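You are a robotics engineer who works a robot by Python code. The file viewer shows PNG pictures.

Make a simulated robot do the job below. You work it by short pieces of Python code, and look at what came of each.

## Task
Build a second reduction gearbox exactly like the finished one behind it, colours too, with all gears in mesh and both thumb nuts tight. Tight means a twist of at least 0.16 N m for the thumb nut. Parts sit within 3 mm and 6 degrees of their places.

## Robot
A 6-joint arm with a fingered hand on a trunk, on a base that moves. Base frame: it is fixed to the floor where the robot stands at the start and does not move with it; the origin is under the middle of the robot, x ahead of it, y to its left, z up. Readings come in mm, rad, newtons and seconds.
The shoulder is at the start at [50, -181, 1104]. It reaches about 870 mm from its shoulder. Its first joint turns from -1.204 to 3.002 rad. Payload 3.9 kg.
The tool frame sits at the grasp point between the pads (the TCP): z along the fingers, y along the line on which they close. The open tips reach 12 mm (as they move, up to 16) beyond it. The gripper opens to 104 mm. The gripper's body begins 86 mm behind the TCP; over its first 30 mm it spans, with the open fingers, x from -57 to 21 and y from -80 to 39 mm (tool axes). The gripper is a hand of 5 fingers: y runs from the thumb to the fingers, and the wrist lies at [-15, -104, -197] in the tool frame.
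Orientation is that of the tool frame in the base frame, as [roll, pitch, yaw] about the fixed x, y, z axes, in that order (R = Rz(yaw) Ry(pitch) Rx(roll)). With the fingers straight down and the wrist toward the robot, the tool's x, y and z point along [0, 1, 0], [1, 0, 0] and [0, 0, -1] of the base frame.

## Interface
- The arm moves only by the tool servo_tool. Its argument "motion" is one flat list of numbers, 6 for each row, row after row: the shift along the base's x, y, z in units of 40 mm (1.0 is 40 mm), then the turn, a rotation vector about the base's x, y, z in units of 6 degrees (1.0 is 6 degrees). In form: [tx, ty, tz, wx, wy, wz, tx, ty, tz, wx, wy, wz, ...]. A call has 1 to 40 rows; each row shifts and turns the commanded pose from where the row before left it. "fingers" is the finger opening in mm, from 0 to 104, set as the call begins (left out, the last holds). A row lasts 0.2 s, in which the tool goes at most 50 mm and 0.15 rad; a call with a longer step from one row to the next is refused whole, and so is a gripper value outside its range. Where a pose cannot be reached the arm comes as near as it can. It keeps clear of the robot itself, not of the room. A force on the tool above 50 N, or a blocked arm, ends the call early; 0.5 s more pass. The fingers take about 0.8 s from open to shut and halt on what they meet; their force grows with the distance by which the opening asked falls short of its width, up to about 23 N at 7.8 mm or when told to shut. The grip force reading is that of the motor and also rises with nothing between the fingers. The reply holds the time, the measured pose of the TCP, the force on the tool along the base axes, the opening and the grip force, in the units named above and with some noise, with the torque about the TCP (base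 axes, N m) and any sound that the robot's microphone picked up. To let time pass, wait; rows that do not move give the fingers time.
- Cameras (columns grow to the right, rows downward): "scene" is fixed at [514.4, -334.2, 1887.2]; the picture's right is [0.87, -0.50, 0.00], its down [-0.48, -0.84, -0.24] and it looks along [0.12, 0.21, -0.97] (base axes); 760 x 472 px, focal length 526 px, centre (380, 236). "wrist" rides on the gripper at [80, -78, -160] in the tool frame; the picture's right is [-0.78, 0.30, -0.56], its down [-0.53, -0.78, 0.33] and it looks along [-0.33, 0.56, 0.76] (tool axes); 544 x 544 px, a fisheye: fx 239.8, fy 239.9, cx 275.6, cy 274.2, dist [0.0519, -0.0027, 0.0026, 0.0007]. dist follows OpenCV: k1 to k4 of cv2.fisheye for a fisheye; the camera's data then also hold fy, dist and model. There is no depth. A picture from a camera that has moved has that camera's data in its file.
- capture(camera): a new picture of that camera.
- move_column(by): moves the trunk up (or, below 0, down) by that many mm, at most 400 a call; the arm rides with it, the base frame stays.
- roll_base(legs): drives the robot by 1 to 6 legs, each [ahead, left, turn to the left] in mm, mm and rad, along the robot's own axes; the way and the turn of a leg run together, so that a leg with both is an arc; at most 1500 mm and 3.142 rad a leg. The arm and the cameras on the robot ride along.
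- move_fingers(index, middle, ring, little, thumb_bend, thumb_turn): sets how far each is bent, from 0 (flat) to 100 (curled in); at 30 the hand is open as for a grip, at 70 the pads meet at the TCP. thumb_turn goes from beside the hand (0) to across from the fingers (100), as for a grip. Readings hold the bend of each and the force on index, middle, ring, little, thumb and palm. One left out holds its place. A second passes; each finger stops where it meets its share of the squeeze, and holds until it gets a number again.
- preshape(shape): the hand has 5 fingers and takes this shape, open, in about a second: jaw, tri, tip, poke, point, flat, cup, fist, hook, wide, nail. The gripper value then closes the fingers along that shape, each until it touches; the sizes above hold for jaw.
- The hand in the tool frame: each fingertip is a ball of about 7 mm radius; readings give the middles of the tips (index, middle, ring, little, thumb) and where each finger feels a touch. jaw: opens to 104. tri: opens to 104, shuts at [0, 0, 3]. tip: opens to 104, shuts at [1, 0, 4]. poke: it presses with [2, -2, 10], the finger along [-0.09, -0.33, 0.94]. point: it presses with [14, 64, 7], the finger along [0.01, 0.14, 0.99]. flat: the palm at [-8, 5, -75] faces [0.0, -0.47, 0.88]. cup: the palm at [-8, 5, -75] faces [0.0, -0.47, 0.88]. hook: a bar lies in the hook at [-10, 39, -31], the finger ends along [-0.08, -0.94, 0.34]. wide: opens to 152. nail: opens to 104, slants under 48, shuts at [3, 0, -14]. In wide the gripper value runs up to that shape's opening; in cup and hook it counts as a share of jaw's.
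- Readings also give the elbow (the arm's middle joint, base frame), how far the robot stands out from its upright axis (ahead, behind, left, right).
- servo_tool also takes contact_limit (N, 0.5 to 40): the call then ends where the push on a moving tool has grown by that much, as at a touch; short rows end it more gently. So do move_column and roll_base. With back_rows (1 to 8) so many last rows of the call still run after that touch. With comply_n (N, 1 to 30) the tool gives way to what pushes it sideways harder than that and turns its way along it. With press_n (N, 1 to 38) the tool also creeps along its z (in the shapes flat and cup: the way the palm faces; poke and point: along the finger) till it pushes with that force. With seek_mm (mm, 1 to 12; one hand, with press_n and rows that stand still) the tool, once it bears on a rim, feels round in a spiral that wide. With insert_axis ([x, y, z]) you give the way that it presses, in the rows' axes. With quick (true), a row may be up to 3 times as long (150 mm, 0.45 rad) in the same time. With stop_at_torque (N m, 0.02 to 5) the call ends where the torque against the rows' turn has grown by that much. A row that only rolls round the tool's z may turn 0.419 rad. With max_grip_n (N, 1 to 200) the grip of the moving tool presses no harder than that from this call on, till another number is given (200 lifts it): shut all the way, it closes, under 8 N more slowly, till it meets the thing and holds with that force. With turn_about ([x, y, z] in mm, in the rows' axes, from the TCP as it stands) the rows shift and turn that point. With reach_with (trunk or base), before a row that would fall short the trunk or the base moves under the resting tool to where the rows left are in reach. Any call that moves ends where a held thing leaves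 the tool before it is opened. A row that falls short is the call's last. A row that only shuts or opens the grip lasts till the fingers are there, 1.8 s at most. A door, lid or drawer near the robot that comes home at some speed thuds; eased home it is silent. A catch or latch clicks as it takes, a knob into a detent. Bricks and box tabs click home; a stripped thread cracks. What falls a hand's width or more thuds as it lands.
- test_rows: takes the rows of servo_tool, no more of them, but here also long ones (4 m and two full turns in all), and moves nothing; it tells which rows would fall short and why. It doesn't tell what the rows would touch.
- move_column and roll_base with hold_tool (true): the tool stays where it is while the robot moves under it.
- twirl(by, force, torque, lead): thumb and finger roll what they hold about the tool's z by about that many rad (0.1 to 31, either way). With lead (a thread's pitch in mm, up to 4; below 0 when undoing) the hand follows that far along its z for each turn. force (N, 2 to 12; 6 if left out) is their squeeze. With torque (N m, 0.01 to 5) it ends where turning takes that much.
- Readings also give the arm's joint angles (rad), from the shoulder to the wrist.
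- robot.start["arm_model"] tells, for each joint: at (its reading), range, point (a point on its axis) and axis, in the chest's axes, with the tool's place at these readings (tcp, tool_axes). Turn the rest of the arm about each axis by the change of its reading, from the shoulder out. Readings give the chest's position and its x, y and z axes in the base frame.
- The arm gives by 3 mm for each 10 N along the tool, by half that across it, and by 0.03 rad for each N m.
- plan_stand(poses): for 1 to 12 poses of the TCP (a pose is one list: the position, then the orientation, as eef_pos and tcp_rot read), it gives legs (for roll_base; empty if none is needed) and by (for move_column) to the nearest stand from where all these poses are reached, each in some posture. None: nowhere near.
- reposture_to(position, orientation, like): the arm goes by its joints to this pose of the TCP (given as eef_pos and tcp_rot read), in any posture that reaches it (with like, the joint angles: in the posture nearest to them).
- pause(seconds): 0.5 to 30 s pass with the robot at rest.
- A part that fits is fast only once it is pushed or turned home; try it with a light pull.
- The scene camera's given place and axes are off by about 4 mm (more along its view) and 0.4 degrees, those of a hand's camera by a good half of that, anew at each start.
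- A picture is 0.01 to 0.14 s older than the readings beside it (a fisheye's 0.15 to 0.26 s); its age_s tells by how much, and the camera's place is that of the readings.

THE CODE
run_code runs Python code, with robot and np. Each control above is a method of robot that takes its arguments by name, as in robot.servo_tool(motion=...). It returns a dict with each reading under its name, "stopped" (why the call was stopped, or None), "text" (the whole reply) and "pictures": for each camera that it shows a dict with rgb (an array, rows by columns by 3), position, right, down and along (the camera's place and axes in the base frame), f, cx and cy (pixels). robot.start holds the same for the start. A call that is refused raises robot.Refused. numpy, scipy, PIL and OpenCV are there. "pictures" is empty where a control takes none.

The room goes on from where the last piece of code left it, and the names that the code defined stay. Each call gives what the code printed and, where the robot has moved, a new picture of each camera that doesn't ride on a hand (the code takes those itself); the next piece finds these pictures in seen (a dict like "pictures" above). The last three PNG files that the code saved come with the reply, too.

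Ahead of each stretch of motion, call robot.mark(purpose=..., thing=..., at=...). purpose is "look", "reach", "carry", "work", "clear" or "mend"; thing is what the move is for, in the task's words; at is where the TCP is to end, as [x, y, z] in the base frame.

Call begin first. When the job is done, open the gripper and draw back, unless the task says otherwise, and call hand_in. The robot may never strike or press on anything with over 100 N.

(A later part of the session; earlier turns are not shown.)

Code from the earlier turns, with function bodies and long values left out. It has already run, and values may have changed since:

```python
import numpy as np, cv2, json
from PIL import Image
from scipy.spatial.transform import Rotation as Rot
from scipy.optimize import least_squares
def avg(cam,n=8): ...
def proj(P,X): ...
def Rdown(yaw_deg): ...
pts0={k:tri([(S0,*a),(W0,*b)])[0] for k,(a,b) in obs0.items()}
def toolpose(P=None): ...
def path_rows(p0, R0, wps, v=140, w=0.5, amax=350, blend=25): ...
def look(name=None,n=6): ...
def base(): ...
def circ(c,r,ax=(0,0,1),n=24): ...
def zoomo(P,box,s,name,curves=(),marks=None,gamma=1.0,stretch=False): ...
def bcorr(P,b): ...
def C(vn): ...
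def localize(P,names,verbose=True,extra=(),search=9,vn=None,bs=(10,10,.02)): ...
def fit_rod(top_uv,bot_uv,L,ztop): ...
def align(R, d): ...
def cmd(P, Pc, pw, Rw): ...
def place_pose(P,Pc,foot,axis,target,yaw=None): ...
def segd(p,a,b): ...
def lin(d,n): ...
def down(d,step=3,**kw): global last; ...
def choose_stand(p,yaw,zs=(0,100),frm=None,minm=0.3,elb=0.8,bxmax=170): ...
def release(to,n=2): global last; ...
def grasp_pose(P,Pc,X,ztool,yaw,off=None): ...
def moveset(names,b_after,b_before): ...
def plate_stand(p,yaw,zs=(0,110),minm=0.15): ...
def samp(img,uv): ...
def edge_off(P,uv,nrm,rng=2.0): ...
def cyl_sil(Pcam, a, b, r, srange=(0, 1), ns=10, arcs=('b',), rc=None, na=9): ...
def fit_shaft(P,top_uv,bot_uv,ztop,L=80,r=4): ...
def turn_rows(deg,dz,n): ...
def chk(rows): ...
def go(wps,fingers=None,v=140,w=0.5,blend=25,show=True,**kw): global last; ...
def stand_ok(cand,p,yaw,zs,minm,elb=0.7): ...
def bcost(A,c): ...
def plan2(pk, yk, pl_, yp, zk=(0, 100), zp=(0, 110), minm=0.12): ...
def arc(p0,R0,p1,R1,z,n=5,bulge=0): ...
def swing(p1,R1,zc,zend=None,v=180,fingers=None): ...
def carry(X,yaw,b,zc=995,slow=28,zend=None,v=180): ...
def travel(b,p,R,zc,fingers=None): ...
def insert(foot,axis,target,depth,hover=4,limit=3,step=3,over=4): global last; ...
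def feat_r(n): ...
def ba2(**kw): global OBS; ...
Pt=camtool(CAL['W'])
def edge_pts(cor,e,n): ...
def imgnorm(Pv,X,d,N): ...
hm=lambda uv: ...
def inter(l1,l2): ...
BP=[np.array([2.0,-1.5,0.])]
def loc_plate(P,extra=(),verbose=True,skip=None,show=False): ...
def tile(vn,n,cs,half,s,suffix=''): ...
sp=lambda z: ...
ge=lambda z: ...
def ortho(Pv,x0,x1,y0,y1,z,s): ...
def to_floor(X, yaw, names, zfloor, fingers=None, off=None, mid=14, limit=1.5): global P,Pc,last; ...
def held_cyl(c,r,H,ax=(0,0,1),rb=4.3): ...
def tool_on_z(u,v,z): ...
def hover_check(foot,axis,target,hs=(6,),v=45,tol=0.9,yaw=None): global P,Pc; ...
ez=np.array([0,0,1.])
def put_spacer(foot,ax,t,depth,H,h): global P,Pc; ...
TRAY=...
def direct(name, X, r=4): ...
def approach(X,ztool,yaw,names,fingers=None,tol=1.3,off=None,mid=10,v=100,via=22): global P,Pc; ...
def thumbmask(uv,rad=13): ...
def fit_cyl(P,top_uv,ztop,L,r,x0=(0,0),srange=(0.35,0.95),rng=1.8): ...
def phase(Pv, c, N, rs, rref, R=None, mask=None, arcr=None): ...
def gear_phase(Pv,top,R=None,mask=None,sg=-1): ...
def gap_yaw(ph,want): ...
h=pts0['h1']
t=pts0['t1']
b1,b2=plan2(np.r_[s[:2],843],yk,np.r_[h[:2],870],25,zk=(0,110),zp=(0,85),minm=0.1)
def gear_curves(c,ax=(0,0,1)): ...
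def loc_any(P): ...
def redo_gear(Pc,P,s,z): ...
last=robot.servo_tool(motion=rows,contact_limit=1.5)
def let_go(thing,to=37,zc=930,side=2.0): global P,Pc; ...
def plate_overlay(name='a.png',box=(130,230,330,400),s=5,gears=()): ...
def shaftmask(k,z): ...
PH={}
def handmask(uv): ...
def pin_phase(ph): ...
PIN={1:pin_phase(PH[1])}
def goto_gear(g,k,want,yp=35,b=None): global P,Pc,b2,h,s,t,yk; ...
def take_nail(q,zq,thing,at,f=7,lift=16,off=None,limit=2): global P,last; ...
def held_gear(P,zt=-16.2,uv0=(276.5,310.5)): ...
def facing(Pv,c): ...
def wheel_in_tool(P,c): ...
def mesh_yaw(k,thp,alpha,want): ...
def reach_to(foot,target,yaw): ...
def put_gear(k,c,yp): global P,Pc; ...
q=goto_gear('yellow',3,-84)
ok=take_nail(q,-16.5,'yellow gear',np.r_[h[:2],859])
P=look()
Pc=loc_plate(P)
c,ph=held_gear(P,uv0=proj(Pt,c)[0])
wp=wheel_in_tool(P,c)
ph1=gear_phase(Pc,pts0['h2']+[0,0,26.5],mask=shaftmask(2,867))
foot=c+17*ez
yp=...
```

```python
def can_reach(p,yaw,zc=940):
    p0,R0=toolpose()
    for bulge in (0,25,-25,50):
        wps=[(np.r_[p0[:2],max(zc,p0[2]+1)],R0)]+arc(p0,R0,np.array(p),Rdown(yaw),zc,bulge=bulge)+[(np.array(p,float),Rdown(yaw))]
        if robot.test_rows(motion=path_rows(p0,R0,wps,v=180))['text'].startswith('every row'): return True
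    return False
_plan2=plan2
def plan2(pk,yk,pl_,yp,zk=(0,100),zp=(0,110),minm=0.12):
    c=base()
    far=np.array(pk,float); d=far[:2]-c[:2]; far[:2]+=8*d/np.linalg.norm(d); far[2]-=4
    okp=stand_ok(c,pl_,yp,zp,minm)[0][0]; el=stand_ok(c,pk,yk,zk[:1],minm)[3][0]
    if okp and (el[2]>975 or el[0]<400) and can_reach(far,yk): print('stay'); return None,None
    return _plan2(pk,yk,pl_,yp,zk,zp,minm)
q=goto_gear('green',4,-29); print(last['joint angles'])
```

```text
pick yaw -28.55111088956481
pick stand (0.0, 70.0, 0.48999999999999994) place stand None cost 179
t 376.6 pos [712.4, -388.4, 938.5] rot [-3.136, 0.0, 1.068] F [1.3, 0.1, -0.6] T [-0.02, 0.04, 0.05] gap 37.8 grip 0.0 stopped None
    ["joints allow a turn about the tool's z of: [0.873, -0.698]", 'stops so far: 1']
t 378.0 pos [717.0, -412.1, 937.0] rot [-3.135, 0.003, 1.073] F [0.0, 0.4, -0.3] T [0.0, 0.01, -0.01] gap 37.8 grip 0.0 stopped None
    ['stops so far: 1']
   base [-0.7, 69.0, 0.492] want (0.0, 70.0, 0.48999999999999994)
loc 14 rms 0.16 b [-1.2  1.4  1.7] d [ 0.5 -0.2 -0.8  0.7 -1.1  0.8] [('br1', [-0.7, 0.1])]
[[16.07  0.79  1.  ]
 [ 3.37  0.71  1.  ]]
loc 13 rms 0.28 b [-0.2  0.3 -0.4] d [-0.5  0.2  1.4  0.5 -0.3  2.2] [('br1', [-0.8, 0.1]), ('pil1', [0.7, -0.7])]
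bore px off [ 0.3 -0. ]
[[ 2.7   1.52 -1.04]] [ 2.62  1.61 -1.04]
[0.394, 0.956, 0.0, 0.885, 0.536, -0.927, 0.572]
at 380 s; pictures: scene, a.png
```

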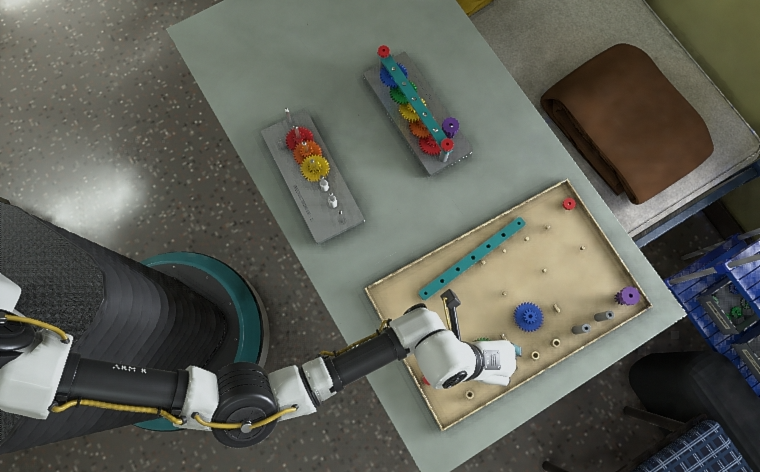

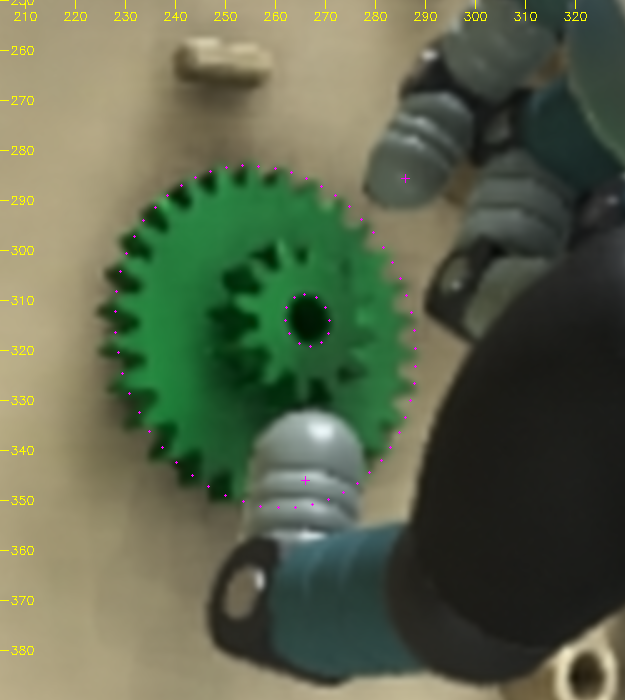

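```python
def fetch_gear(g,k,q):
    global P,Pc,c,wp
    ok=take_nail(q,-16.5,g+' gear',np.r_[h[:2],841+9*(k-1)])
    c,ph=held_gear(P,uv0=(276,312)); wheel_in_tool(P,c)
    zoomo(P,(220,265,320,365),4,'b.png',gear_curves(c))
    assert ok and min(last['finger forces'][0],last['finger forces'][4])>2.5
    carry(h,35,b2,zc=940,slow=0,v=120)
    print(last['fingertips'],last['finger forces'],last['joint angles'],last.get('touch'))
    P=look(); Pc=loc_plate(P); c,ph=held_gear(P,uv0=proj(Pt,c)[0]); wp=wheel_in_tool(P,c)
    ph1=gear_phase(Pc,pts0['h%d'%(k-1)]+[0,0,17.5+9*(k-2)],mask=shaftmask(k-1,858+9*(k-2))); print(np.round(ph1,2).tolist(),pin_phase(ph1))
    zoomo(P,(150,230,320,380),5,'a.png',gear_curves(c)+[proj(Pc,circ(pts0['t%d'%j],2.7,n=12)) for j in range(1,k)])
fetch_gear('green',4,q)
```

```text
t 382.4 pos [712.2, -417.1, 824.5] rot [3.14, 0.002, 1.067] F [0.1, -1.0, 3.0] T [-0.02, -0.04, 0.0] gap 37.8 grip 0.1 stopped stopped in row 9: the force on the tool changed by as much as was asked; the commanded pose now lies on the row's line, as far along as the tool got
    ['touch: [[4.8, 22.2, -5.3], -, -, -, -]', "joints allow a turn about the tool's z of: [0.524, -0.349]", 'stops so far: 1', "stopped in row 9: the force on the tool changed by as much as was asked; the commanded pose now lies on the row's line, as far along as the tool got"]
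went down 16.786316308021696 of 15.462924011375577
t 384.1 pos [711.8, -416.6, 826.6] rot [3.141, 0.002, 1.067] F [-0.6, -0.3, 3.1] T [0.05, 0.0, -0.01] gap 20.2 grip 7.0 stopped None
    ['mean force: [-0.25, 0.17, 2.26]', 'touch: [[1.4, 11.4, -8.9], -, -, -, [1.4, -14.6, -11.2]]', "joints allow a turn about the tool's z of: [0.524, -0.349]", 'stops so far: 1']
t 385.1 pos [711.0, -415.7, 840.8] rot [3.141, 0.004, 1.067] F [0.2, 0.3, -0.3] T [0.01, 0.04, 0.0] gap 20.2 grip 6.7 stopped None
    ['touch: [[1.2, 11.3, -9.8], -, -, -, [1.1, -16.9, -10.4]]', "joints allow a turn about the tool's z of: [0.698, -0.524]", 'stops so far: 1']
[[4.0, 16.2, -13.1], [-9.2, -3.0, -58.9], [-24.9, -5.2, -65.7], [-36.3, -6.0, -70.1], [1.6, -21.4, -15.0]] [7.9, 0.1, 0.1, 0.1, 10.6, 0.0]
held [276.4 312.1] [  2.79  -0.45 -16.2 ] [[14.76, 0.89, 0.18], [5.31, 0.81, 0.35]]
wheel phase in tool [[5.55, 0.82], [5.21, 0.64]]
t 391.8 pos [605.0, 40.2, 939.8] rot [-3.138, -0.002, 2.178] F [0.2, -0.2, -0.6] T [0.02, 0.0, 0.0] gap 20.9 grip 6.7 stopped None
    ['touch: [[-0.1, 11.6, -10.1], -, -, -, [0.2, -16.4, -10.2]]', "joints allow a turn about the tool's z of: [1.745, -1.222]", 'stops so far: 1']
[[4.0, 16.2, -13.1], [-9.4, -1.8, -58.9], [-24.7, -4.6, -65.6], [-37.0, -4.8, -69.9], [1.3, -20.7, -15.1]] [7.7, 0.1, 0.0, 0.0, 9.3, 0.0] [0.429, 0.375, 0.0, 1.93, 0.433, -1.648, 0.042] [[-0.1, 11.6, -10.1], None, None, None, [0.2, -16.4, -10.2]]
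plate inliers [13, 41, 20, 11] rms 0.14 b [ 1.5 -3.5 -0.6] d [ 0.4 -0.2 -0.8  0.9  0.7  0.4]
held [276.9 312.6] [  2.25  -0.58 -16.2 ] [[12.5, 0.89, 0.17], [1.33, 0.45, 0.34]]
wheel phase in tool [[1.01, 0.46], [2.65, 0.95]]
[[21.08, 0.58, 0.66], [8.18, 0.51, 0.89]] 20.741465577328295
at 392 s; pictures: scene, b.png, a.png
```

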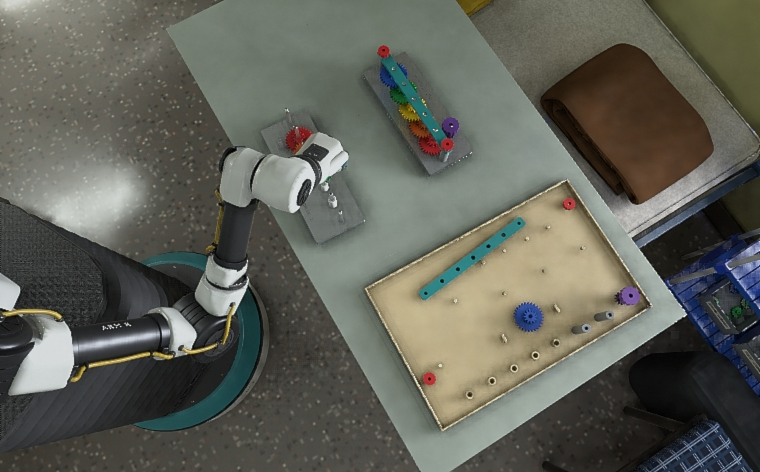

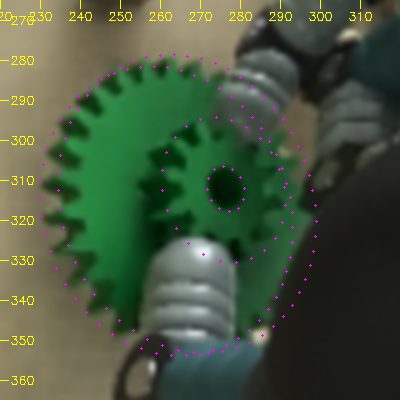

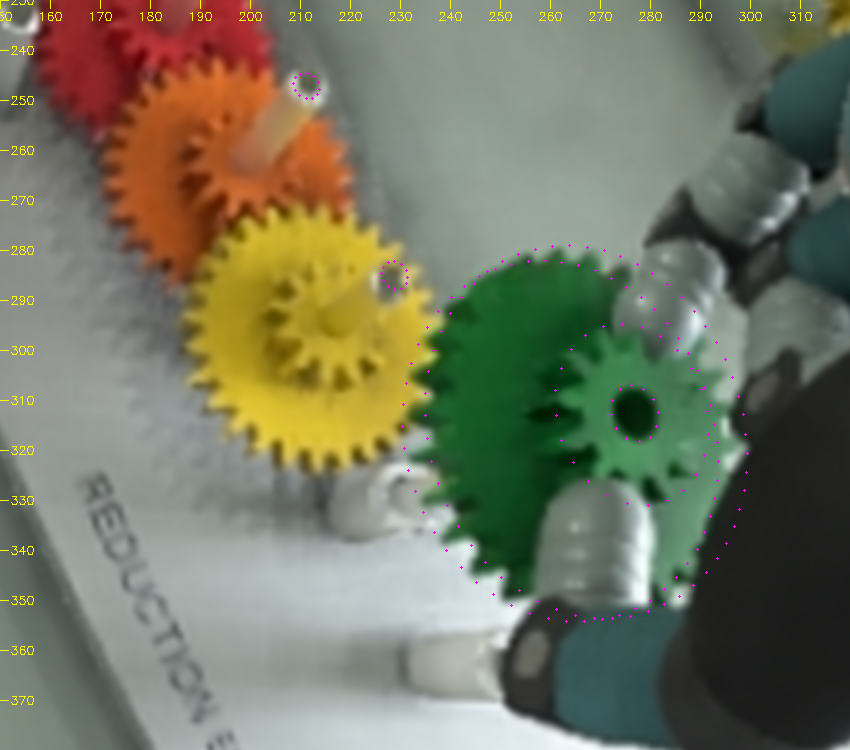

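```python
print(last['eef_pos'], last['tcp_rot'], last.get('text')[:900])
print(c, h, t, PIN, PH if 'PH' in globals() else None, TRAY)
yp=mesh_yaw(4,20.8,2.6,31); foot=c+17*np.array([0,0,1.]); print(yp, reach_to(foot,h+[0,0,24],yp))
import inspect
```

```text
[605.0, 40.2, 939.8] [-3.138, -0.002, 2.178] clock: 391.8
eef_pos: [605.0, 40.2, 939.8]
tcp_rot: [-3.138, -0.002, 2.178]
ft_force: [0.2, -0.2, -0.6]
ft_torque: [0.02, 0.0, 0.0]
finger_gap: 20.9
grasp_force: 6.7
shape: nail
bend: [73.0, 100.0, 100.0, 100.0, 50.0, 100.0]
finger forces: [7.7, 0.1, 0.0, 0.0, 9.3, 0.0]
fingertips: [[4.0, 16.2, -13.1], [-9.4, -1.8, -58.9], [-24.7, -4.6, -65.6], [-37.0, -4.8, -69.9], [1.3, -20.7, -15.1]]
touch: [[-0.1, 11.6, -10.1], -, -, -, [0.2, -16.4, -10.2]]
joint angles: [0.429, 0.375, 0.0, 1.93, 0.433, -1.648, 0.042]
elbow: [284.7, -119.9, 958.2]
joints allow a turn about the tool's z of: [1.745, -1.222]
trunk travel left (down, up): [-337.0, 120.0]
robot x, y, heading: [-0.7, 69.0, 0.492]
stands out: [579.0, 300.0, 286.0, 379.0]
chest position: [-15.9, 57.2, 1232.3]
chest axes: [[0.8811, 0.4712, -0.0408], [-0.4715, 0.8819, 0.0028], [0.0373, 0.0168, 0.9992]]
stops so far: 1
[  2.25  -0.58 -16.2 ] [605.4   37.55 840.53] [605.4   37.55 905.53] {1: np.float64(19.859458398797255), 2: np.float64(16.065821342458577), 3: np.float64(20.834947986117)} {1: ((np.float64(20.111681923056516), np.float64(0.3096230830078908), np.float64(0.6614583333333334)), (np.float64(11.588029827368684), np.float64(0.620828411951042), np.float64(0.8928571428571429))), 2: ((np.float64(15.93784990738216), np.float64(0.5971229579297044), np.float64(0.671875)), (np.float64(7.794392771030006), np.float64(0.64552868128442), np.float64(0.8950892857142857))), 3: ((np.float64(21.52333697652825), np.float64(0.6649286605312735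), np.float64(0.6822916666666666)), (np.float64(8.277805128974142), np.float64(0.6470608278368019), np.float64(0.7745535714285714)))} ['green', 'blue', 'nut1', 'br1', 'br2', 'br3', 'br4', 'br5', 'br6', 'br7', 'pil1', 'pil2', 'nut2', 'knob']
35.00520309256527 True
at 392 s; pictures: scene
```

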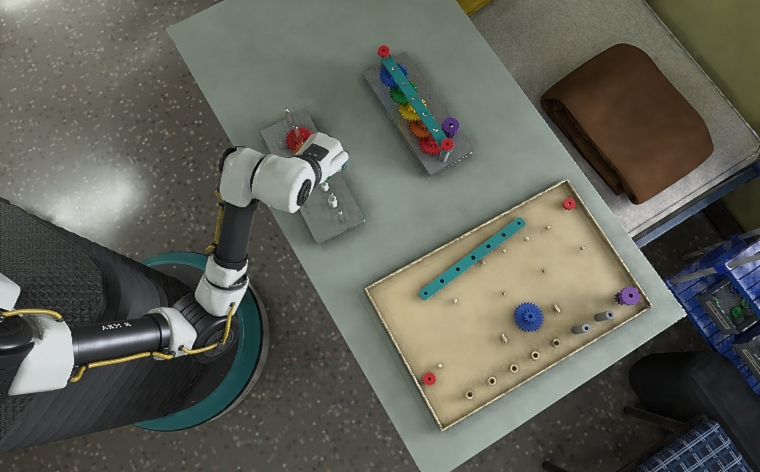

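```python
robot.mark(purpose='carry',thing='green gear',at=[float(h[0]),float(h[1]),868.])
e=put_gear(4,c,yp)
```

```text
plate inliers [14, 20, 19, 6] rms 0.22 b [  6.5  -8.7 -19.2] d [ -0.2   0.2   0.6  -0.8 -24.1   0.1]
foot-target [ 3.42 -3.62 -0.38] axis [  -2.5    0.8 -100. ]
plate inliers [11, 20, 12, 7] rms 0.25 b [  1.   -4.6 -17.9] d [ 0.1 -0.1 -0.2  5.8 -0.3  2.2]
foot-target [-1.49  2.23  7.37] axis [   2.8   -0.4 -100. ]
true yaw 34.7825920252507
held [276.9 312.6] [  2.26  -0.56 -16.2 ] [[12.12, 0.89, 0.17], [1.76, 0.43, 0.34]]
wheel phase in tool [[2.48, 0.56], [2.67, 0.93]]
t 398.0 pos [605.5, 40.4, 869.4] rot [3.141, 0.0, 2.203] F [-0.2, 0.8, -0.1] T [0.02, -0.02, 0.02] gap 20.2 grip 6.6 stopped stopped in row 18: the force on the tool changed by as much as was asked; the commanded pose now lies on the row's line, as far along as the tool got
    ['touch: [[-0.6, 11.5, -9.3], -, -, -, [1.5, -16.8, -10.9]]', "joints allow a turn about the tool's z of: [2.094, -1.396]", 'stops so far: 1', "stopped in row 18: the force on the tool changed by as much as was asked; the commanded pose now lies on the row's line, as far along as the tool got"]
[8.4, 0.0, 0.0, 0.0, 10.4, 0.0]
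plate inliers [19, 18, 10, 4] rms 0.26 b [ -1.   -6.9 -23.7] d [-0.2  0.1  3.3 14.9  0.4  0.8]
foot above seat [ 1.07 -0.59 -0.08] true yaw 35.324129903286675
at 398 s; pictures: scene, a.png
```

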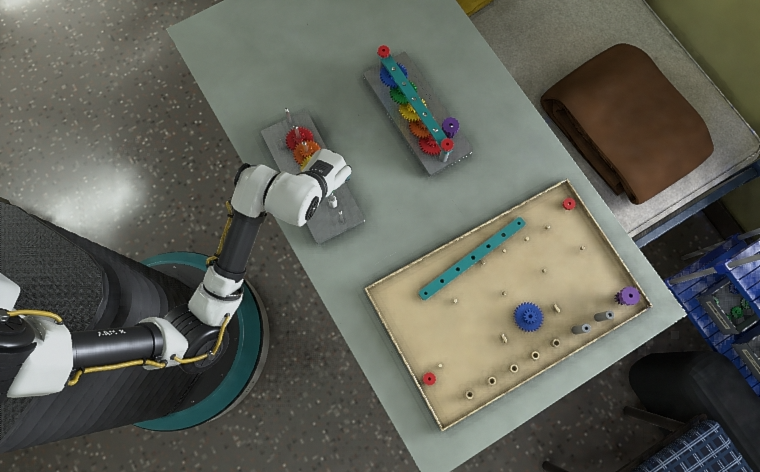

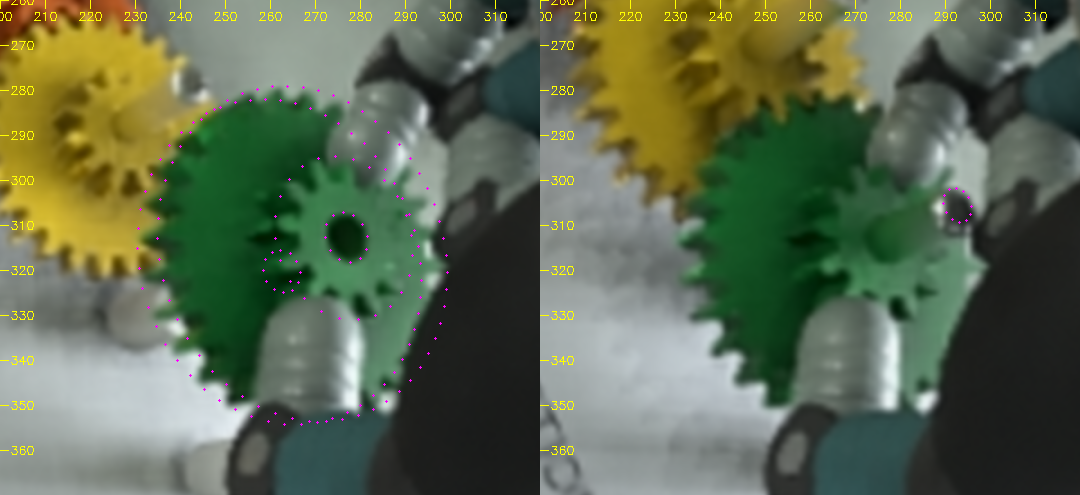

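```python
BP[0]=np.array([2.3,-1.8,0.]); let_go('green gear')
PH[4]=gear_phase(Pc,pts0['h4']+[0,0,44.5],mask=shaftmask(4,885)); PIN[4]=pin_phase(PH[4]); print(np.round(PH[4],2).tolist(),PIN)
TRAY.remove('green')
plate_overlay('a.png',(150,220,330,400),5,gears=(3,4))
```

```text
t 399.5 pos [605.2, 39.9, 868.7] rot [3.139, 0.002, 2.203] F [0.2, -0.5, 0.6] T [0.02, -0.05, 0.01] gap 37.1 grip 0.0 stopped None
    ['mean force: [0.08, 0.16, 0.18]', "joints allow a turn about the tool's z of: [2.094, -1.396]", 'stops so far: 1']
t 401.0 pos [607.0, 37.2, 929.8] rot [3.139, 0.002, 2.203] F [0.0, -0.9, 0.7] T [0.02, 0.0, -0.04] gap 37.0 grip 0.0 stopped None
    ["joints allow a turn about the tool's z of: [1.745, -1.222]", 'stops so far: 1']
plate inliers [11, 41, 19, 15] rms 0.18 b [ 1.4 -2.9 -1. ] d [-0.   0.  -0.   0.9  0.   0.7]
[[22.92, 0.68, 0.69], [6.79, 0.56, 0.71]] {1: np.float64(19.859458398797255), 2: np.float64(16.065821342458577), 3: np.float64(20.834947986117), 4: np.float64(23.635574046159338)}
at 401 s; pictures: scene, a.png
```

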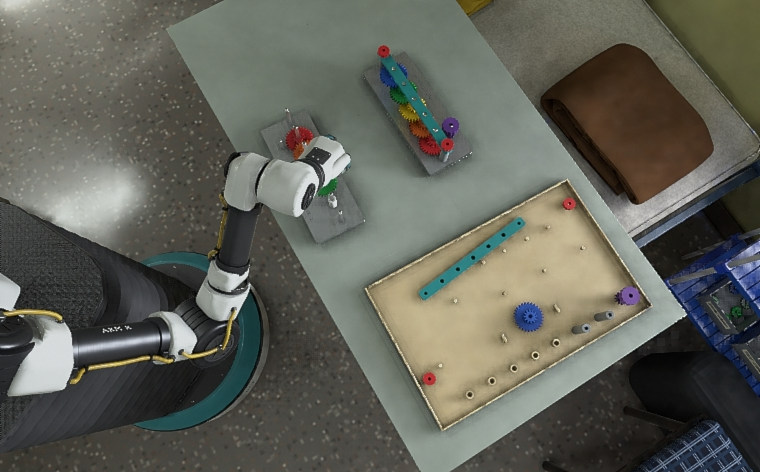

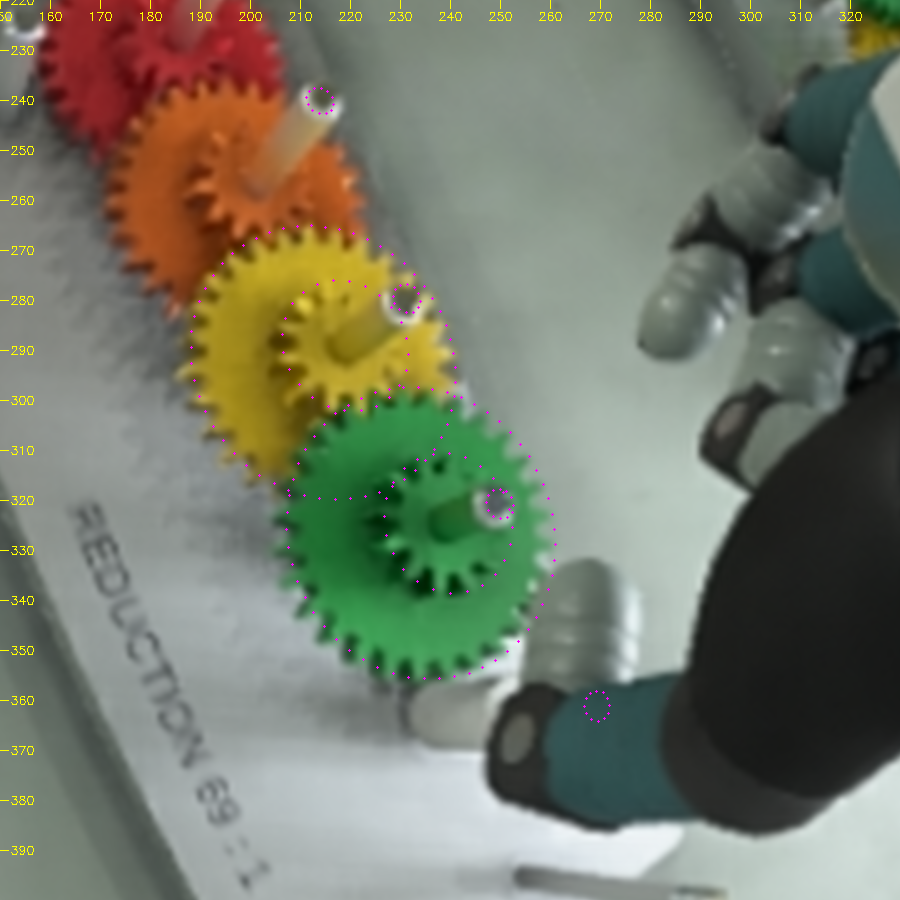

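```python
s=pts0['blue']; h=pts0['h5']; k=5
ph=gear_phase(C('S2'),s); print(ph)
for want in (17,47):
    yk=gap_yaw(ph[0][0],want)
    print(yk, plan2(np.r_[s[:2],822],yk,np.r_[h[:2],838+9*(k-1)],35,zk=(0,120),zp=(0,104-9*(k-1)),minm=0.1))
S=avg('scene',6) 
zoomo(C('S2'),(470,270,600,400),7,'a.png',[proj(C('S2'),circ(s,58))])
```

```text
((np.float64(1.942065419973927), np.float64(0.6918670255136506), np.float64(1.0)), (np.float64(7.023999964203827), np.float64(0.33926558572071314), np.float64(1.0)))
pick stand (85.0, -50.0, 0.48999999999999994) place stand None cost 298
16.942065419973925 ((85.0, -50.0, 0.48999999999999994), None)
pick stand (136.0, -50.0, 0.48999999999999994) place stand (85.0, -50.0, 0.48999999999999994) cost 533
46.94206541997393 ((136.0, -50.0, 0.48999999999999994), (85.0, -50.0, 0.48999999999999994))
at 401 s; pictures: scene, a.png
```

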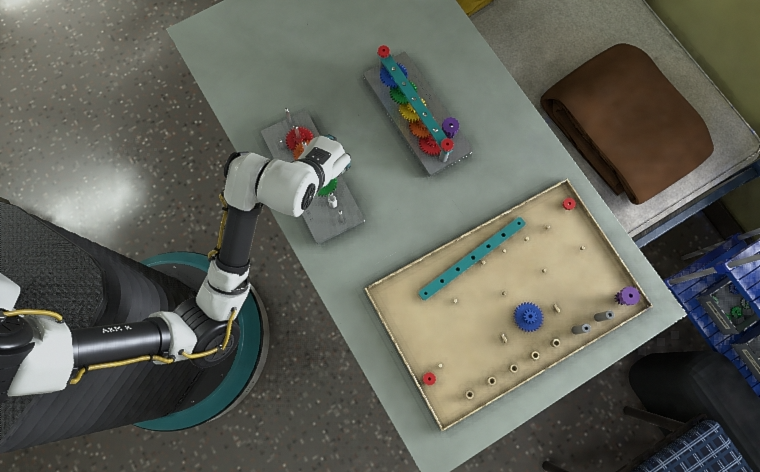

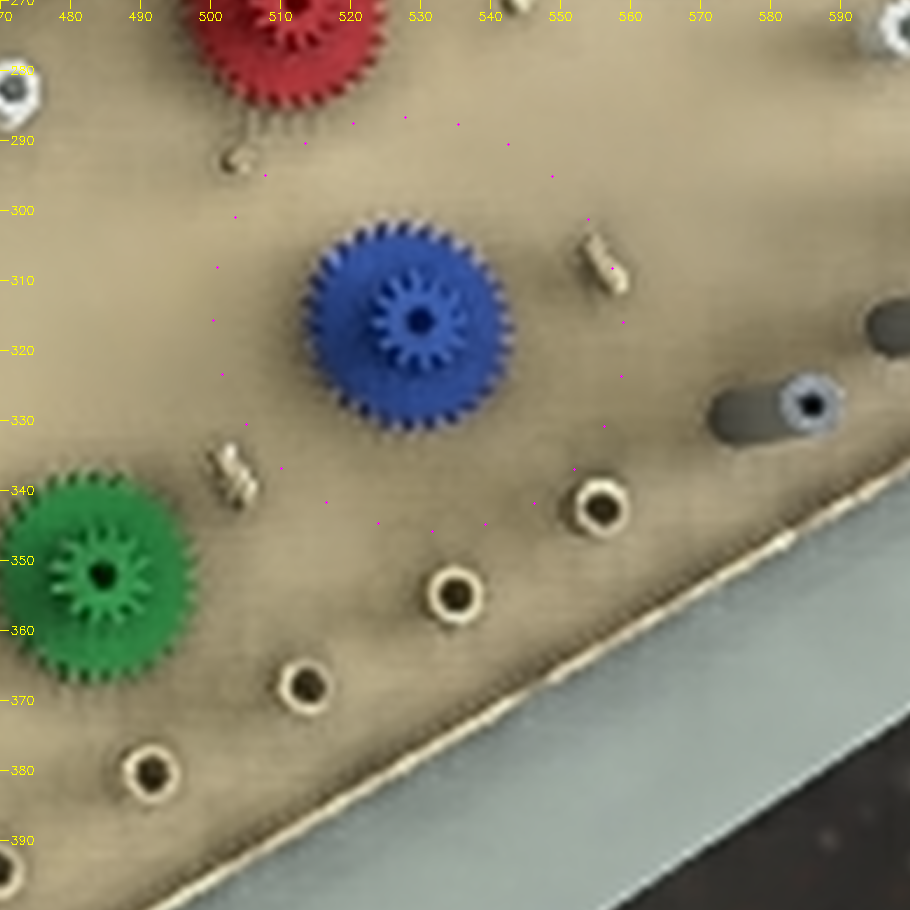

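```python
q=goto_gear('blue',5,17)
Image.fromarray(np.clip(P['rgb'],0,255).astype(np.uint8)).resize((1088,1088)).save('b.png')
```

```text
pick yaw 16.942065419973925
pick stand (85.0, -50.0, 0.48999999999999994) place stand None cost 298
t 404.3 pos [743.9, -276.8, 940.1] rot [-3.138, -0.001, 1.867] F [-0.2, 0.1, -0.1] T [-0.05, 0.04, 0.01] gap 37.9 grip 0.0 stopped None
    ["joints allow a turn about the tool's z of: [1.745, -0.349]", 'stops so far: 1']
t 406.4 pos [828.5, -397.8, 940.3] rot [-3.139, -0.001, 1.865] F [-0.7, -0.9, -0.6] T [0.0, -0.02, 0.0] gap 37.9 grip 0.1 stopped None
    ['stops so far: 1']
   base [81.6, -50.5, 0.489] want (85.0, -50.0, 0.48999999999999994)
loc 9 rms 0.15 b [ 0.5 -0.5 -2. ] d [-0.6  0.3  1.1  1.1  2.1  0.1] []
[[2.3  0.78 1.  ]
 [6.53 0.68 1.  ]]
loc 9 rms 0.18 b [-0.5 -0.3  0.3] d [-1.   0.4  2.   1.  -2.4  0.2] []
bore px off [0.3 0.2]
[[ 1.18  1.75 -0.54]] [ 1.    1.7  -0.54]
at 409 s; pictures: scene, a.png, b.png
```

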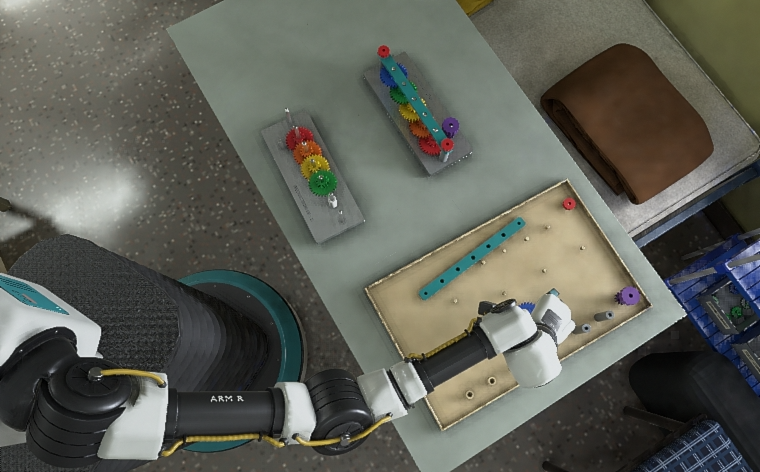

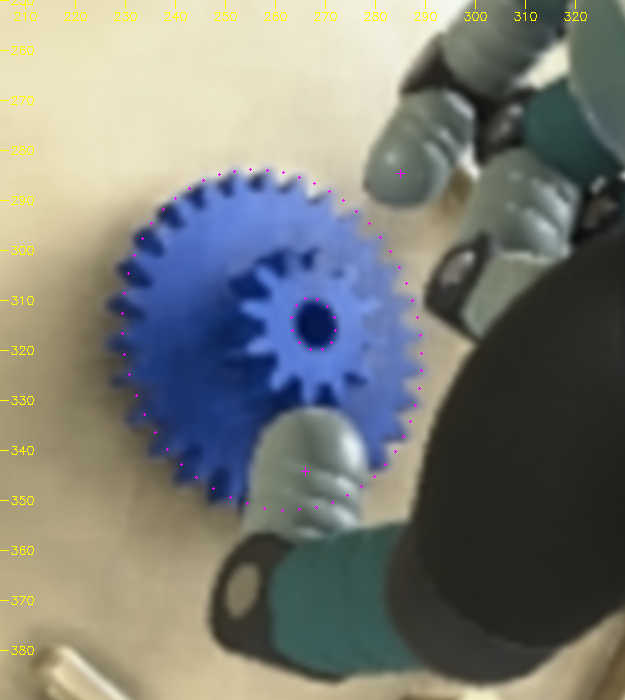

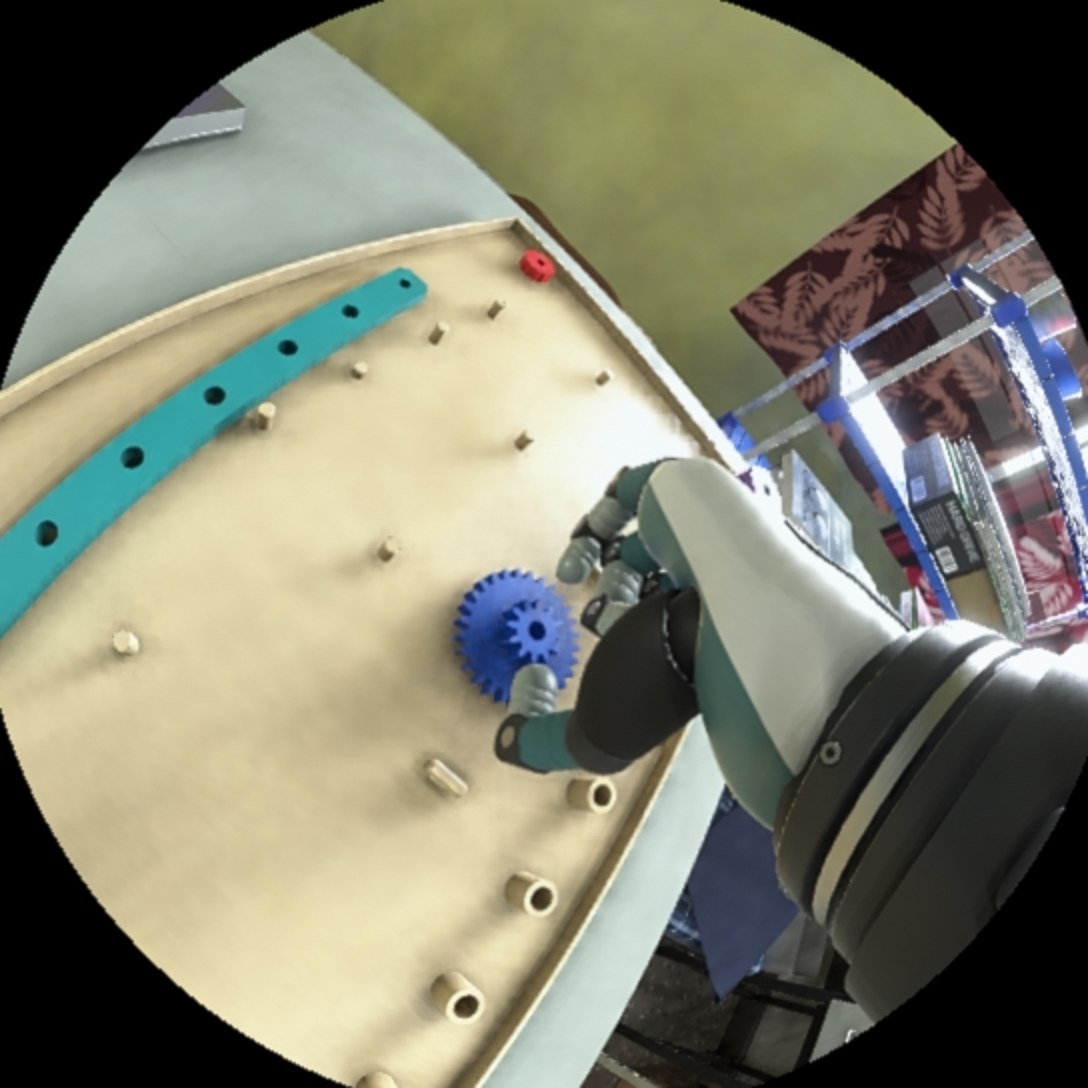

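```python
S3=avg('scene',8)
fetch_gear('blue',5,q)
```

```text
t 411.2 pos [832.0, -402.4, 824.6] rot [-3.139, -0.001, 1.865] F [0.0, -0.6, 0.2] T [0.03, -0.01, 0.01] gap 38.0 grip 0.1 stopped stopped in row 9: the force on the tool changed by as much as was asked; the commanded pose now lies on the row's line, as far along as the tool got
    ['touch: [[4.8, 23.0, -7.6], -, -, -, -]', "joints allow a turn about the tool's z of: [1.396, 0.0]", 'stops so far: 1', "stopped in row 9: the force on the tool changed by as much as was asked; the commanded pose now lies on the row's line, as far along as the tool got"]
went down 18.87856135269874 of 15.962236971683296
t 413.6 pos [831.6, -402.7, 824.1] rot [-3.14, -0.002, 1.87] F [-0.5, -0.7, 3.7] T [-0.02, 0.0, 0.01] gap 21.9 grip 6.7 stopped None
    ['mean force: [-0.1, -0.27, 2.87]', 'touch: [[2.6, 11.8, -10.4], -, -, -, [1.3, -16.4, -11.4]]', "joints allow a turn about the tool's z of: [1.396, 0.0]", 'stops so far: 1']
t 414.7 pos [832.3, -402.1, 839.7] rot [-3.14, -0.003, 1.87] F [-0.1, 0.2, 0.4] T [0.0, 0.02, 0.01] gap 23.0 grip 3.1 stopped None
    ['touch: [[0.2, 10.3, -12.7], -, -, -, [0.4, -17.7, -14.2]]', "joints allow a turn about the tool's z of: [1.571, -0.175]", 'stops so far: 1']
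[[2.8, 15.2, -13.4], [-8.9, -2.9, -54.6], [-25.3, -5.7, -61.9], [-36.2, -6.6, -68.2], [1.6, -21.8, -15.8]] [2.2, 0.0, 0.0, 0.1, 2.6, 0.0]
held [275.7 314. ] [  2.83  -2.08 -16.2 ] [[12.91, 0.82, 0.19], [4.97, 0.36, 0.36]]
wheel phase in tool [[6.83, 0.51], [7.53, 0.8]]
Traceback (most recent call last):
  File "code114", line 3, in <module>
    fetch_gear('blue',5,q)
    ~~~~~~~~~~^^^^^^^^^^^^
  File "code106", line 7, in fetch_gear
    assert ok and min(last['finger forces'][0],last['finger forces'][4])>2.5
           ^^^^^^^^^^^^^^^^^^^^^^^^^^^^^^^^^^^^^^^^^^^^^^^^^^^^^^^^^^^^^^^^^
AssertionError
at 415 s; pictures: scene, b.png
```

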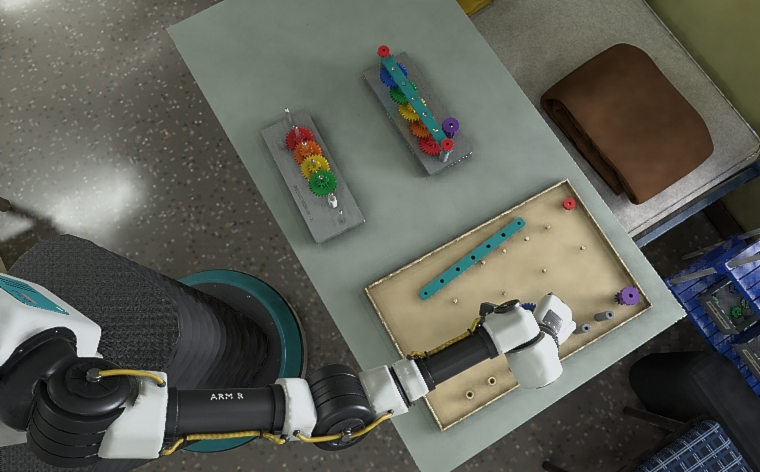

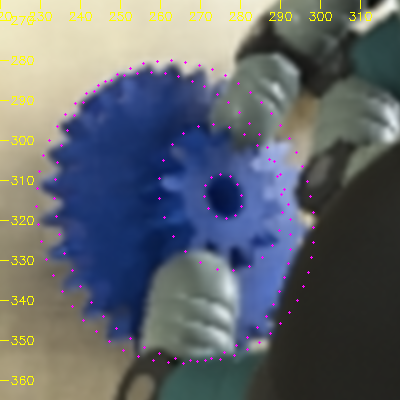

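```python
r=robot.capture(camera='wrist'); print(r.get('finger forces'), r.get('touch'), r.get('grasp_force'))
P=look(n=10); Pc=localize(P,[n for n in TRAY if n!='blue'])
c,ph=held_gear(P,uv0=(276,313))
zoomo(P,(215,265,320,370),9,'a.png',gear_curves(c),gamma=0.8)
```

```text
None None None
loc ['br2', 'br3', 'br4', 'br5', 'br6', 'br7', 'nut2', 'knob'] rms 0.13 b [-1.5 -1.7  2.4] d [-0.6  0.3  1.1 -1.1 -2.3 -0.1] []
held [275.8 313.9] [  2.82  -2.05 -16.2 ] [[12.79, 0.82, 0.19], [4.96, 0.35, 0.36]]
at 415 s; pictures: a.png
```

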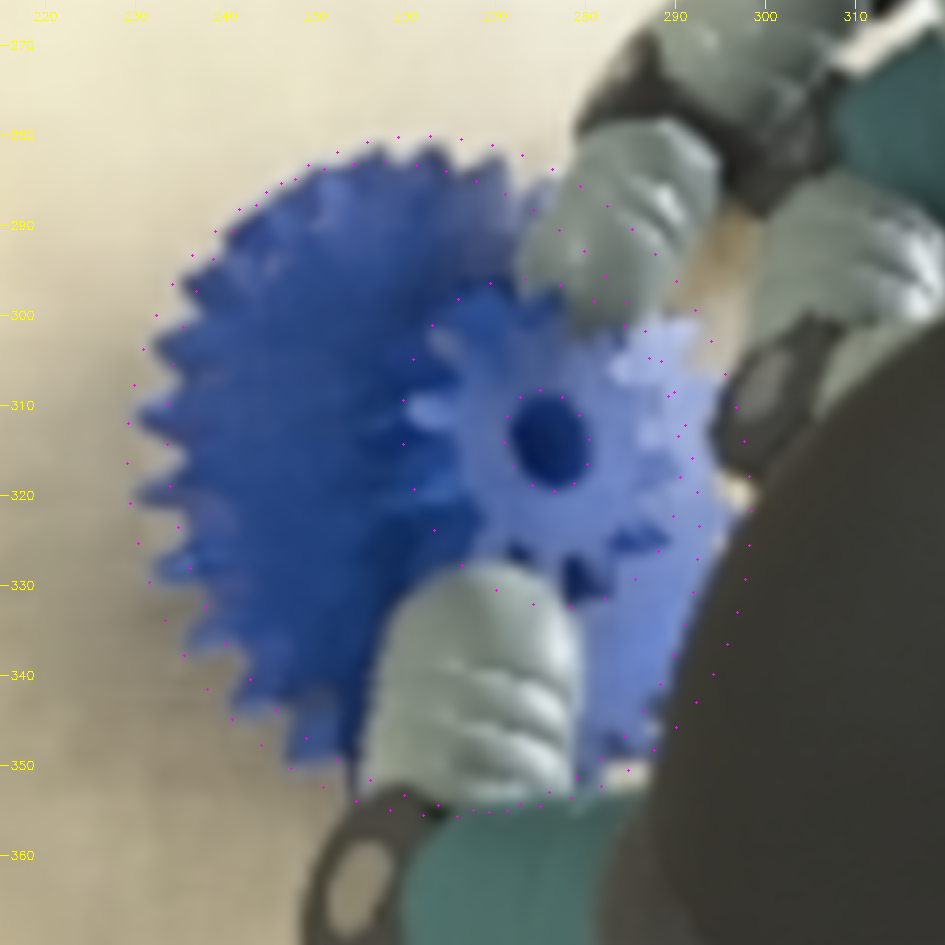

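```python
p0,R0=toolpose(); go([(p0+[0,0,8],R0)],v=20,fingers=0,max_grip_n=7); print(last['fingertips'],last['finger forces'])
P=look(); c,ph=held_gear(P,uv0=(276,313)); wheel_in_tool(P,c)
zoomo(P,(215,265,320,370),6,'a.png',gear_curves(c),gamma=0.8)
```

```text
t 415.6 pos [831.9, -400.1, 848.8] rot [-3.14, -0.003, 1.87] F [-0.4, 1.4, 0.5] T [0.0, 0.01, -0.02] gap 23.0 grip 2.9 stopped None
    ['touch: [[0.6, 9.7, -13.6], -, -, -, [-0.6, -17.4, -14.9]]', "joints allow a turn about the tool's z of: [1.571, -0.175]", 'stops so far: 1']
[[2.8, 15.2, -13.4], [-8.4, -3.2, -53.1], [-25.3, -5.7, -61.9], [-36.1, -7.2, -66.7], [1.6, -21.8, -15.8]] [2.1, 0.0, 0.0, 0.1, 2.8, 0.0]
held [275.8 313.9] [  2.77  -2.   -16.2 ] [[12.8, 0.82, 0.19], [5.41, 0.34, 0.36]]
wheel phase in tool [[6.97, 0.67], [7.53, 0.82]]
at 416 s; pictures: scene, a.png
```

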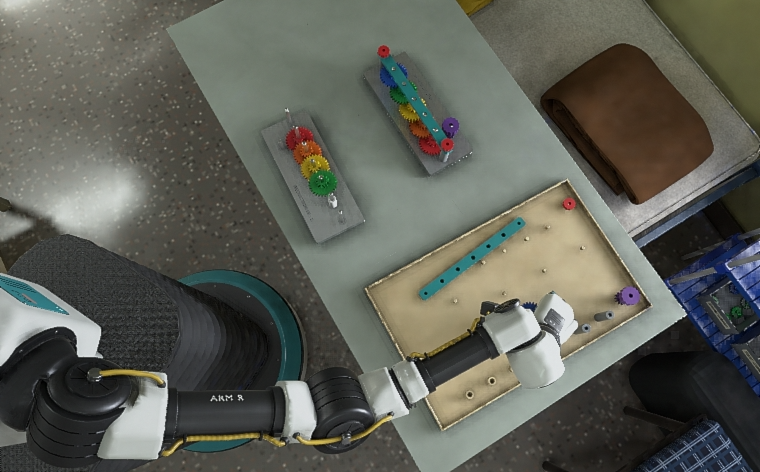

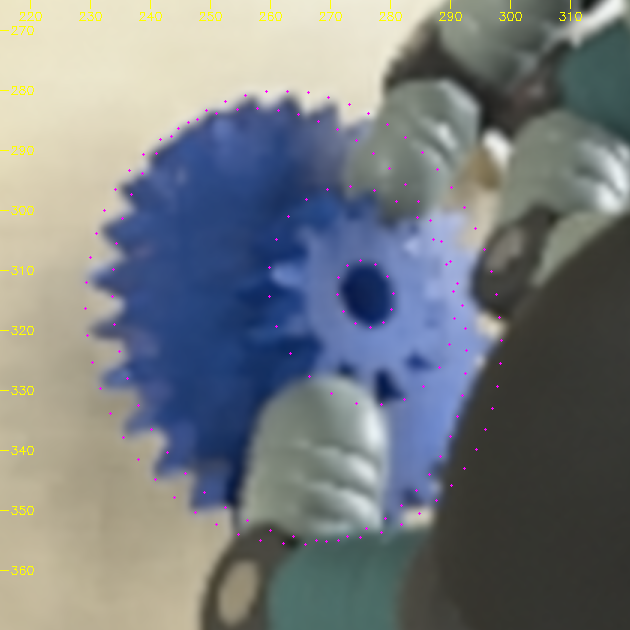

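```python
k=5; h=pts0['h5']; t=pts0['t5']
carry(h,35,b2,zc=935,slow=0,v=90)
print(last['fingertips'],last['finger forces'],last['joint angles'],last.get('touch'))
BP[0]=np.array([1.,-1.5,0.])
P=look(); Pc=loc_plate(P); c,ph=held_gear(P,uv0=proj(Pt,c)[0]); wp=wheel_in_tool(P,c)
ph1=gear_phase(Pc,pts0['h%d'%(k-1)]+[0,0,17.5+9*(k-2)],mask=shaftmask(k-1,858+9*(k-2))); print(np.round(ph1,2).tolist(),pin_phase(ph1))
zoomo(P,(150,230,320,380),5,'a.png',gear_curves(c)+[proj(Pc,circ(pts0['t%d'%j],2.7,n=12)) for j in range(1,k)])
```

```text
t 423.3 pos [603.3, -3.7, 935.1] rot [-3.141, -0.001, 2.184] F [0.0, -0.3, -0.6] T [0.01, 0.01, -0.02] gap 21.8 grip 3.1 stopped None
    ['touch: [[1.2, 10.1, -11.1], -, -, -, [-0.4, -16.8, -14.1]]', "joints allow a turn about the tool's z of: [0.175, -1.222]", 'stops so far: 1']
[[3.4, 13.9, -14.1], [-8.4, -3.2, -53.1], [-24.9, -5.4, -61.2], [-36.1, -7.2, -66.7], [2.7, -22.5, -14.0]] [2.9, 0.1, 0.1, 0.1, 3.0, 0.1] [0.367, -0.065, 0.0, 2.098, 0.014, -1.782, -0.117] [[1.2, 10.1, -11.1], None, None, None, [-0.4, -16.8, -14.1]]
plate inliers [11, 32, 14, 8] rms 0.15 b [ 1.4 -3.1 -2.1] d [ 0.3 -0.1 -0.4  0.7  0.9  0.3]
held [275.7 314.4] [  2.74  -2.41 -16.2 ] [[13.74, 0.9, 0.18], [9.13, 0.41, 0.35]]
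wheel phase in tool [[9.22, 0.52], [9.62, 0.89]]
[[22.21, 0.52, 0.68], [6.29, 0.53, 0.91]] 23.13235098773189
at 423 s; pictures: scene, a.png
```

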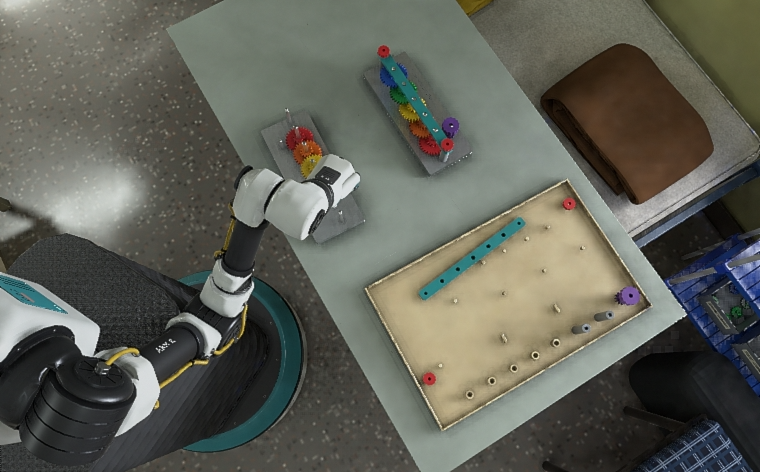

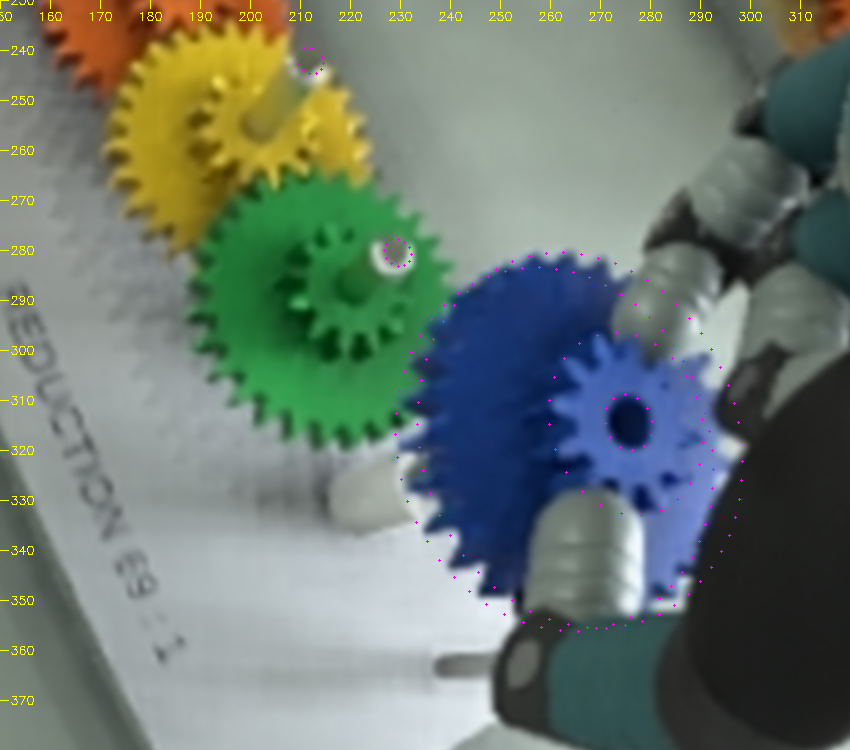

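```python
def rays(Pv,uv):
    uv=np.atleast_2d(np.array(uv,float)); K=np.array([[Pv['f'],0,Pv['cx']],[0,Pv.get('fy',Pv['f']),Pv['cy']],[0,0,1.]])
    xy=cv2.fisheye.undistortPoints(uv.reshape(-1,1,2),K,np.array(Pv['dist'],float)).reshape(-1,2)
    d=xy[:,:1]*np.array(Pv['right'])+xy[:,1:]*np.array(Pv['down'])+np.array(Pv['along']); return d/np.linalg.norm(d,axis=1)[:,None]
print(Pt.keys()); d=rays(Pt,[(275.7,314.4)])[0]; o=np.array(Pt['position']); print(o+d*(-16.2-o[2])/d[2])
def gear_sd(X,N,ph,rt,rr):
    r=np.hypot(X[...,0],X[...,1]); th=np.arctan2(X[...,1],X[...,0]); pit=2*np.pi/N; a=np.abs((th-np.radians(ph)+pit/2)%pit-pit/2)*r
    half=0.55+(rt-r)*0.36
    return np.minimum(r-rr,np.maximum(r-rt,(a-half)*0.94))
def fit_gear(P,c,ph0,colour,box=(222,272,300,358),ax0=(0,0)):
    uu,vv=np.meshgrid(np.arange(box[0],box[2]),np.arange(box[1],box[3])); uv=np.c_[uu.ravel(),vv.ravel()].astype(float); D=rays(Pt,uv); o=np.array(Pt['position'])
    im=P['rgb'][box[1]:box[3],box[0]:box[2]].reshape(-1,3); m=colour(im)
    def sd(x):
        R=Rot.from_rotvec([-x[1],x[0],0]).as_matrix(); dc=(c-o)/(c[2]-o[2]); cc=c+dc*x[3]
        oo=(o-cc)@R; dd=D@R; s_=[]
        for z in np.linspace(10.3,17.5,7):
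            X=oo+dd*((z-oo[2])/dd[:,2])[:,None]; s_.append(gear_sd(X,28,x[2],29.6,25.5))
        return np.min(s_,0),cc,R
    x=np.r_[ax0,ph0,0.]; s0=sd(x)[0]; use=(np.abs(s0)<5)&~((uv[:,0]>272)|((uv[:,1]>325)&(uv[:,0]>252)))
    f=lambda x: np.r_[(1/(1+np.exp(sd(x)[0]/0.45))-m)[use],x[3]/1.0*0.3]
    s_=least_squares(f,x,x_scale=[.01,.01,1,1],loss='soft_l1',f_scale=0.3,diff_step=None); s1,cc,R=sd(s_.x)
    print('tilt',np.degrees(s_.x[:2]).round(1),'phase %.1f dz %.1f'%(s_.x[2],s_.x[3]),'rms %.3f'%np.sqrt((s_.fun**2).mean()))
    sh=uu.shape; Image.fromarray(cv2.resize((np.hstack([m.reshape(sh),(1/(1+np.exp(s1/0.45))).reshape(sh),(use*0.3+0.7*np.abs(1/(1+np.exp(s1/0.45))-m)).reshape(sh)])*255).astype(np.uint8),None,fx=5,fy=5)).save('b.png')
    return cc,R[:,2],s_.x[2]
blue=lambda im: np.clip(((im[:,2]-np.maximum(im[:,0],im[:,1]))/(im.max(1)+10)-0.03)/0.3,0,1)
cc,ax,al=fit_gear(P,c,9.6,blue); print(cc,ax,cc+17*ax)
```

```text
dict_keys(['position', 'right', 'down', 'along', 'f', 'cx', 'cy', 'fy', 'dist', 'model', 'age_s', 'rgb'])
[  2.75  -2.41 -16.2 ]
tilt [3.2 0.8] phase 7.9 dz 1.8 rms 0.100
[  1.81  -1.49 -14.43] [0.06 0.01 1.  ] [ 2.75 -1.26  2.54]
at 423 s; pictures: b.png
```

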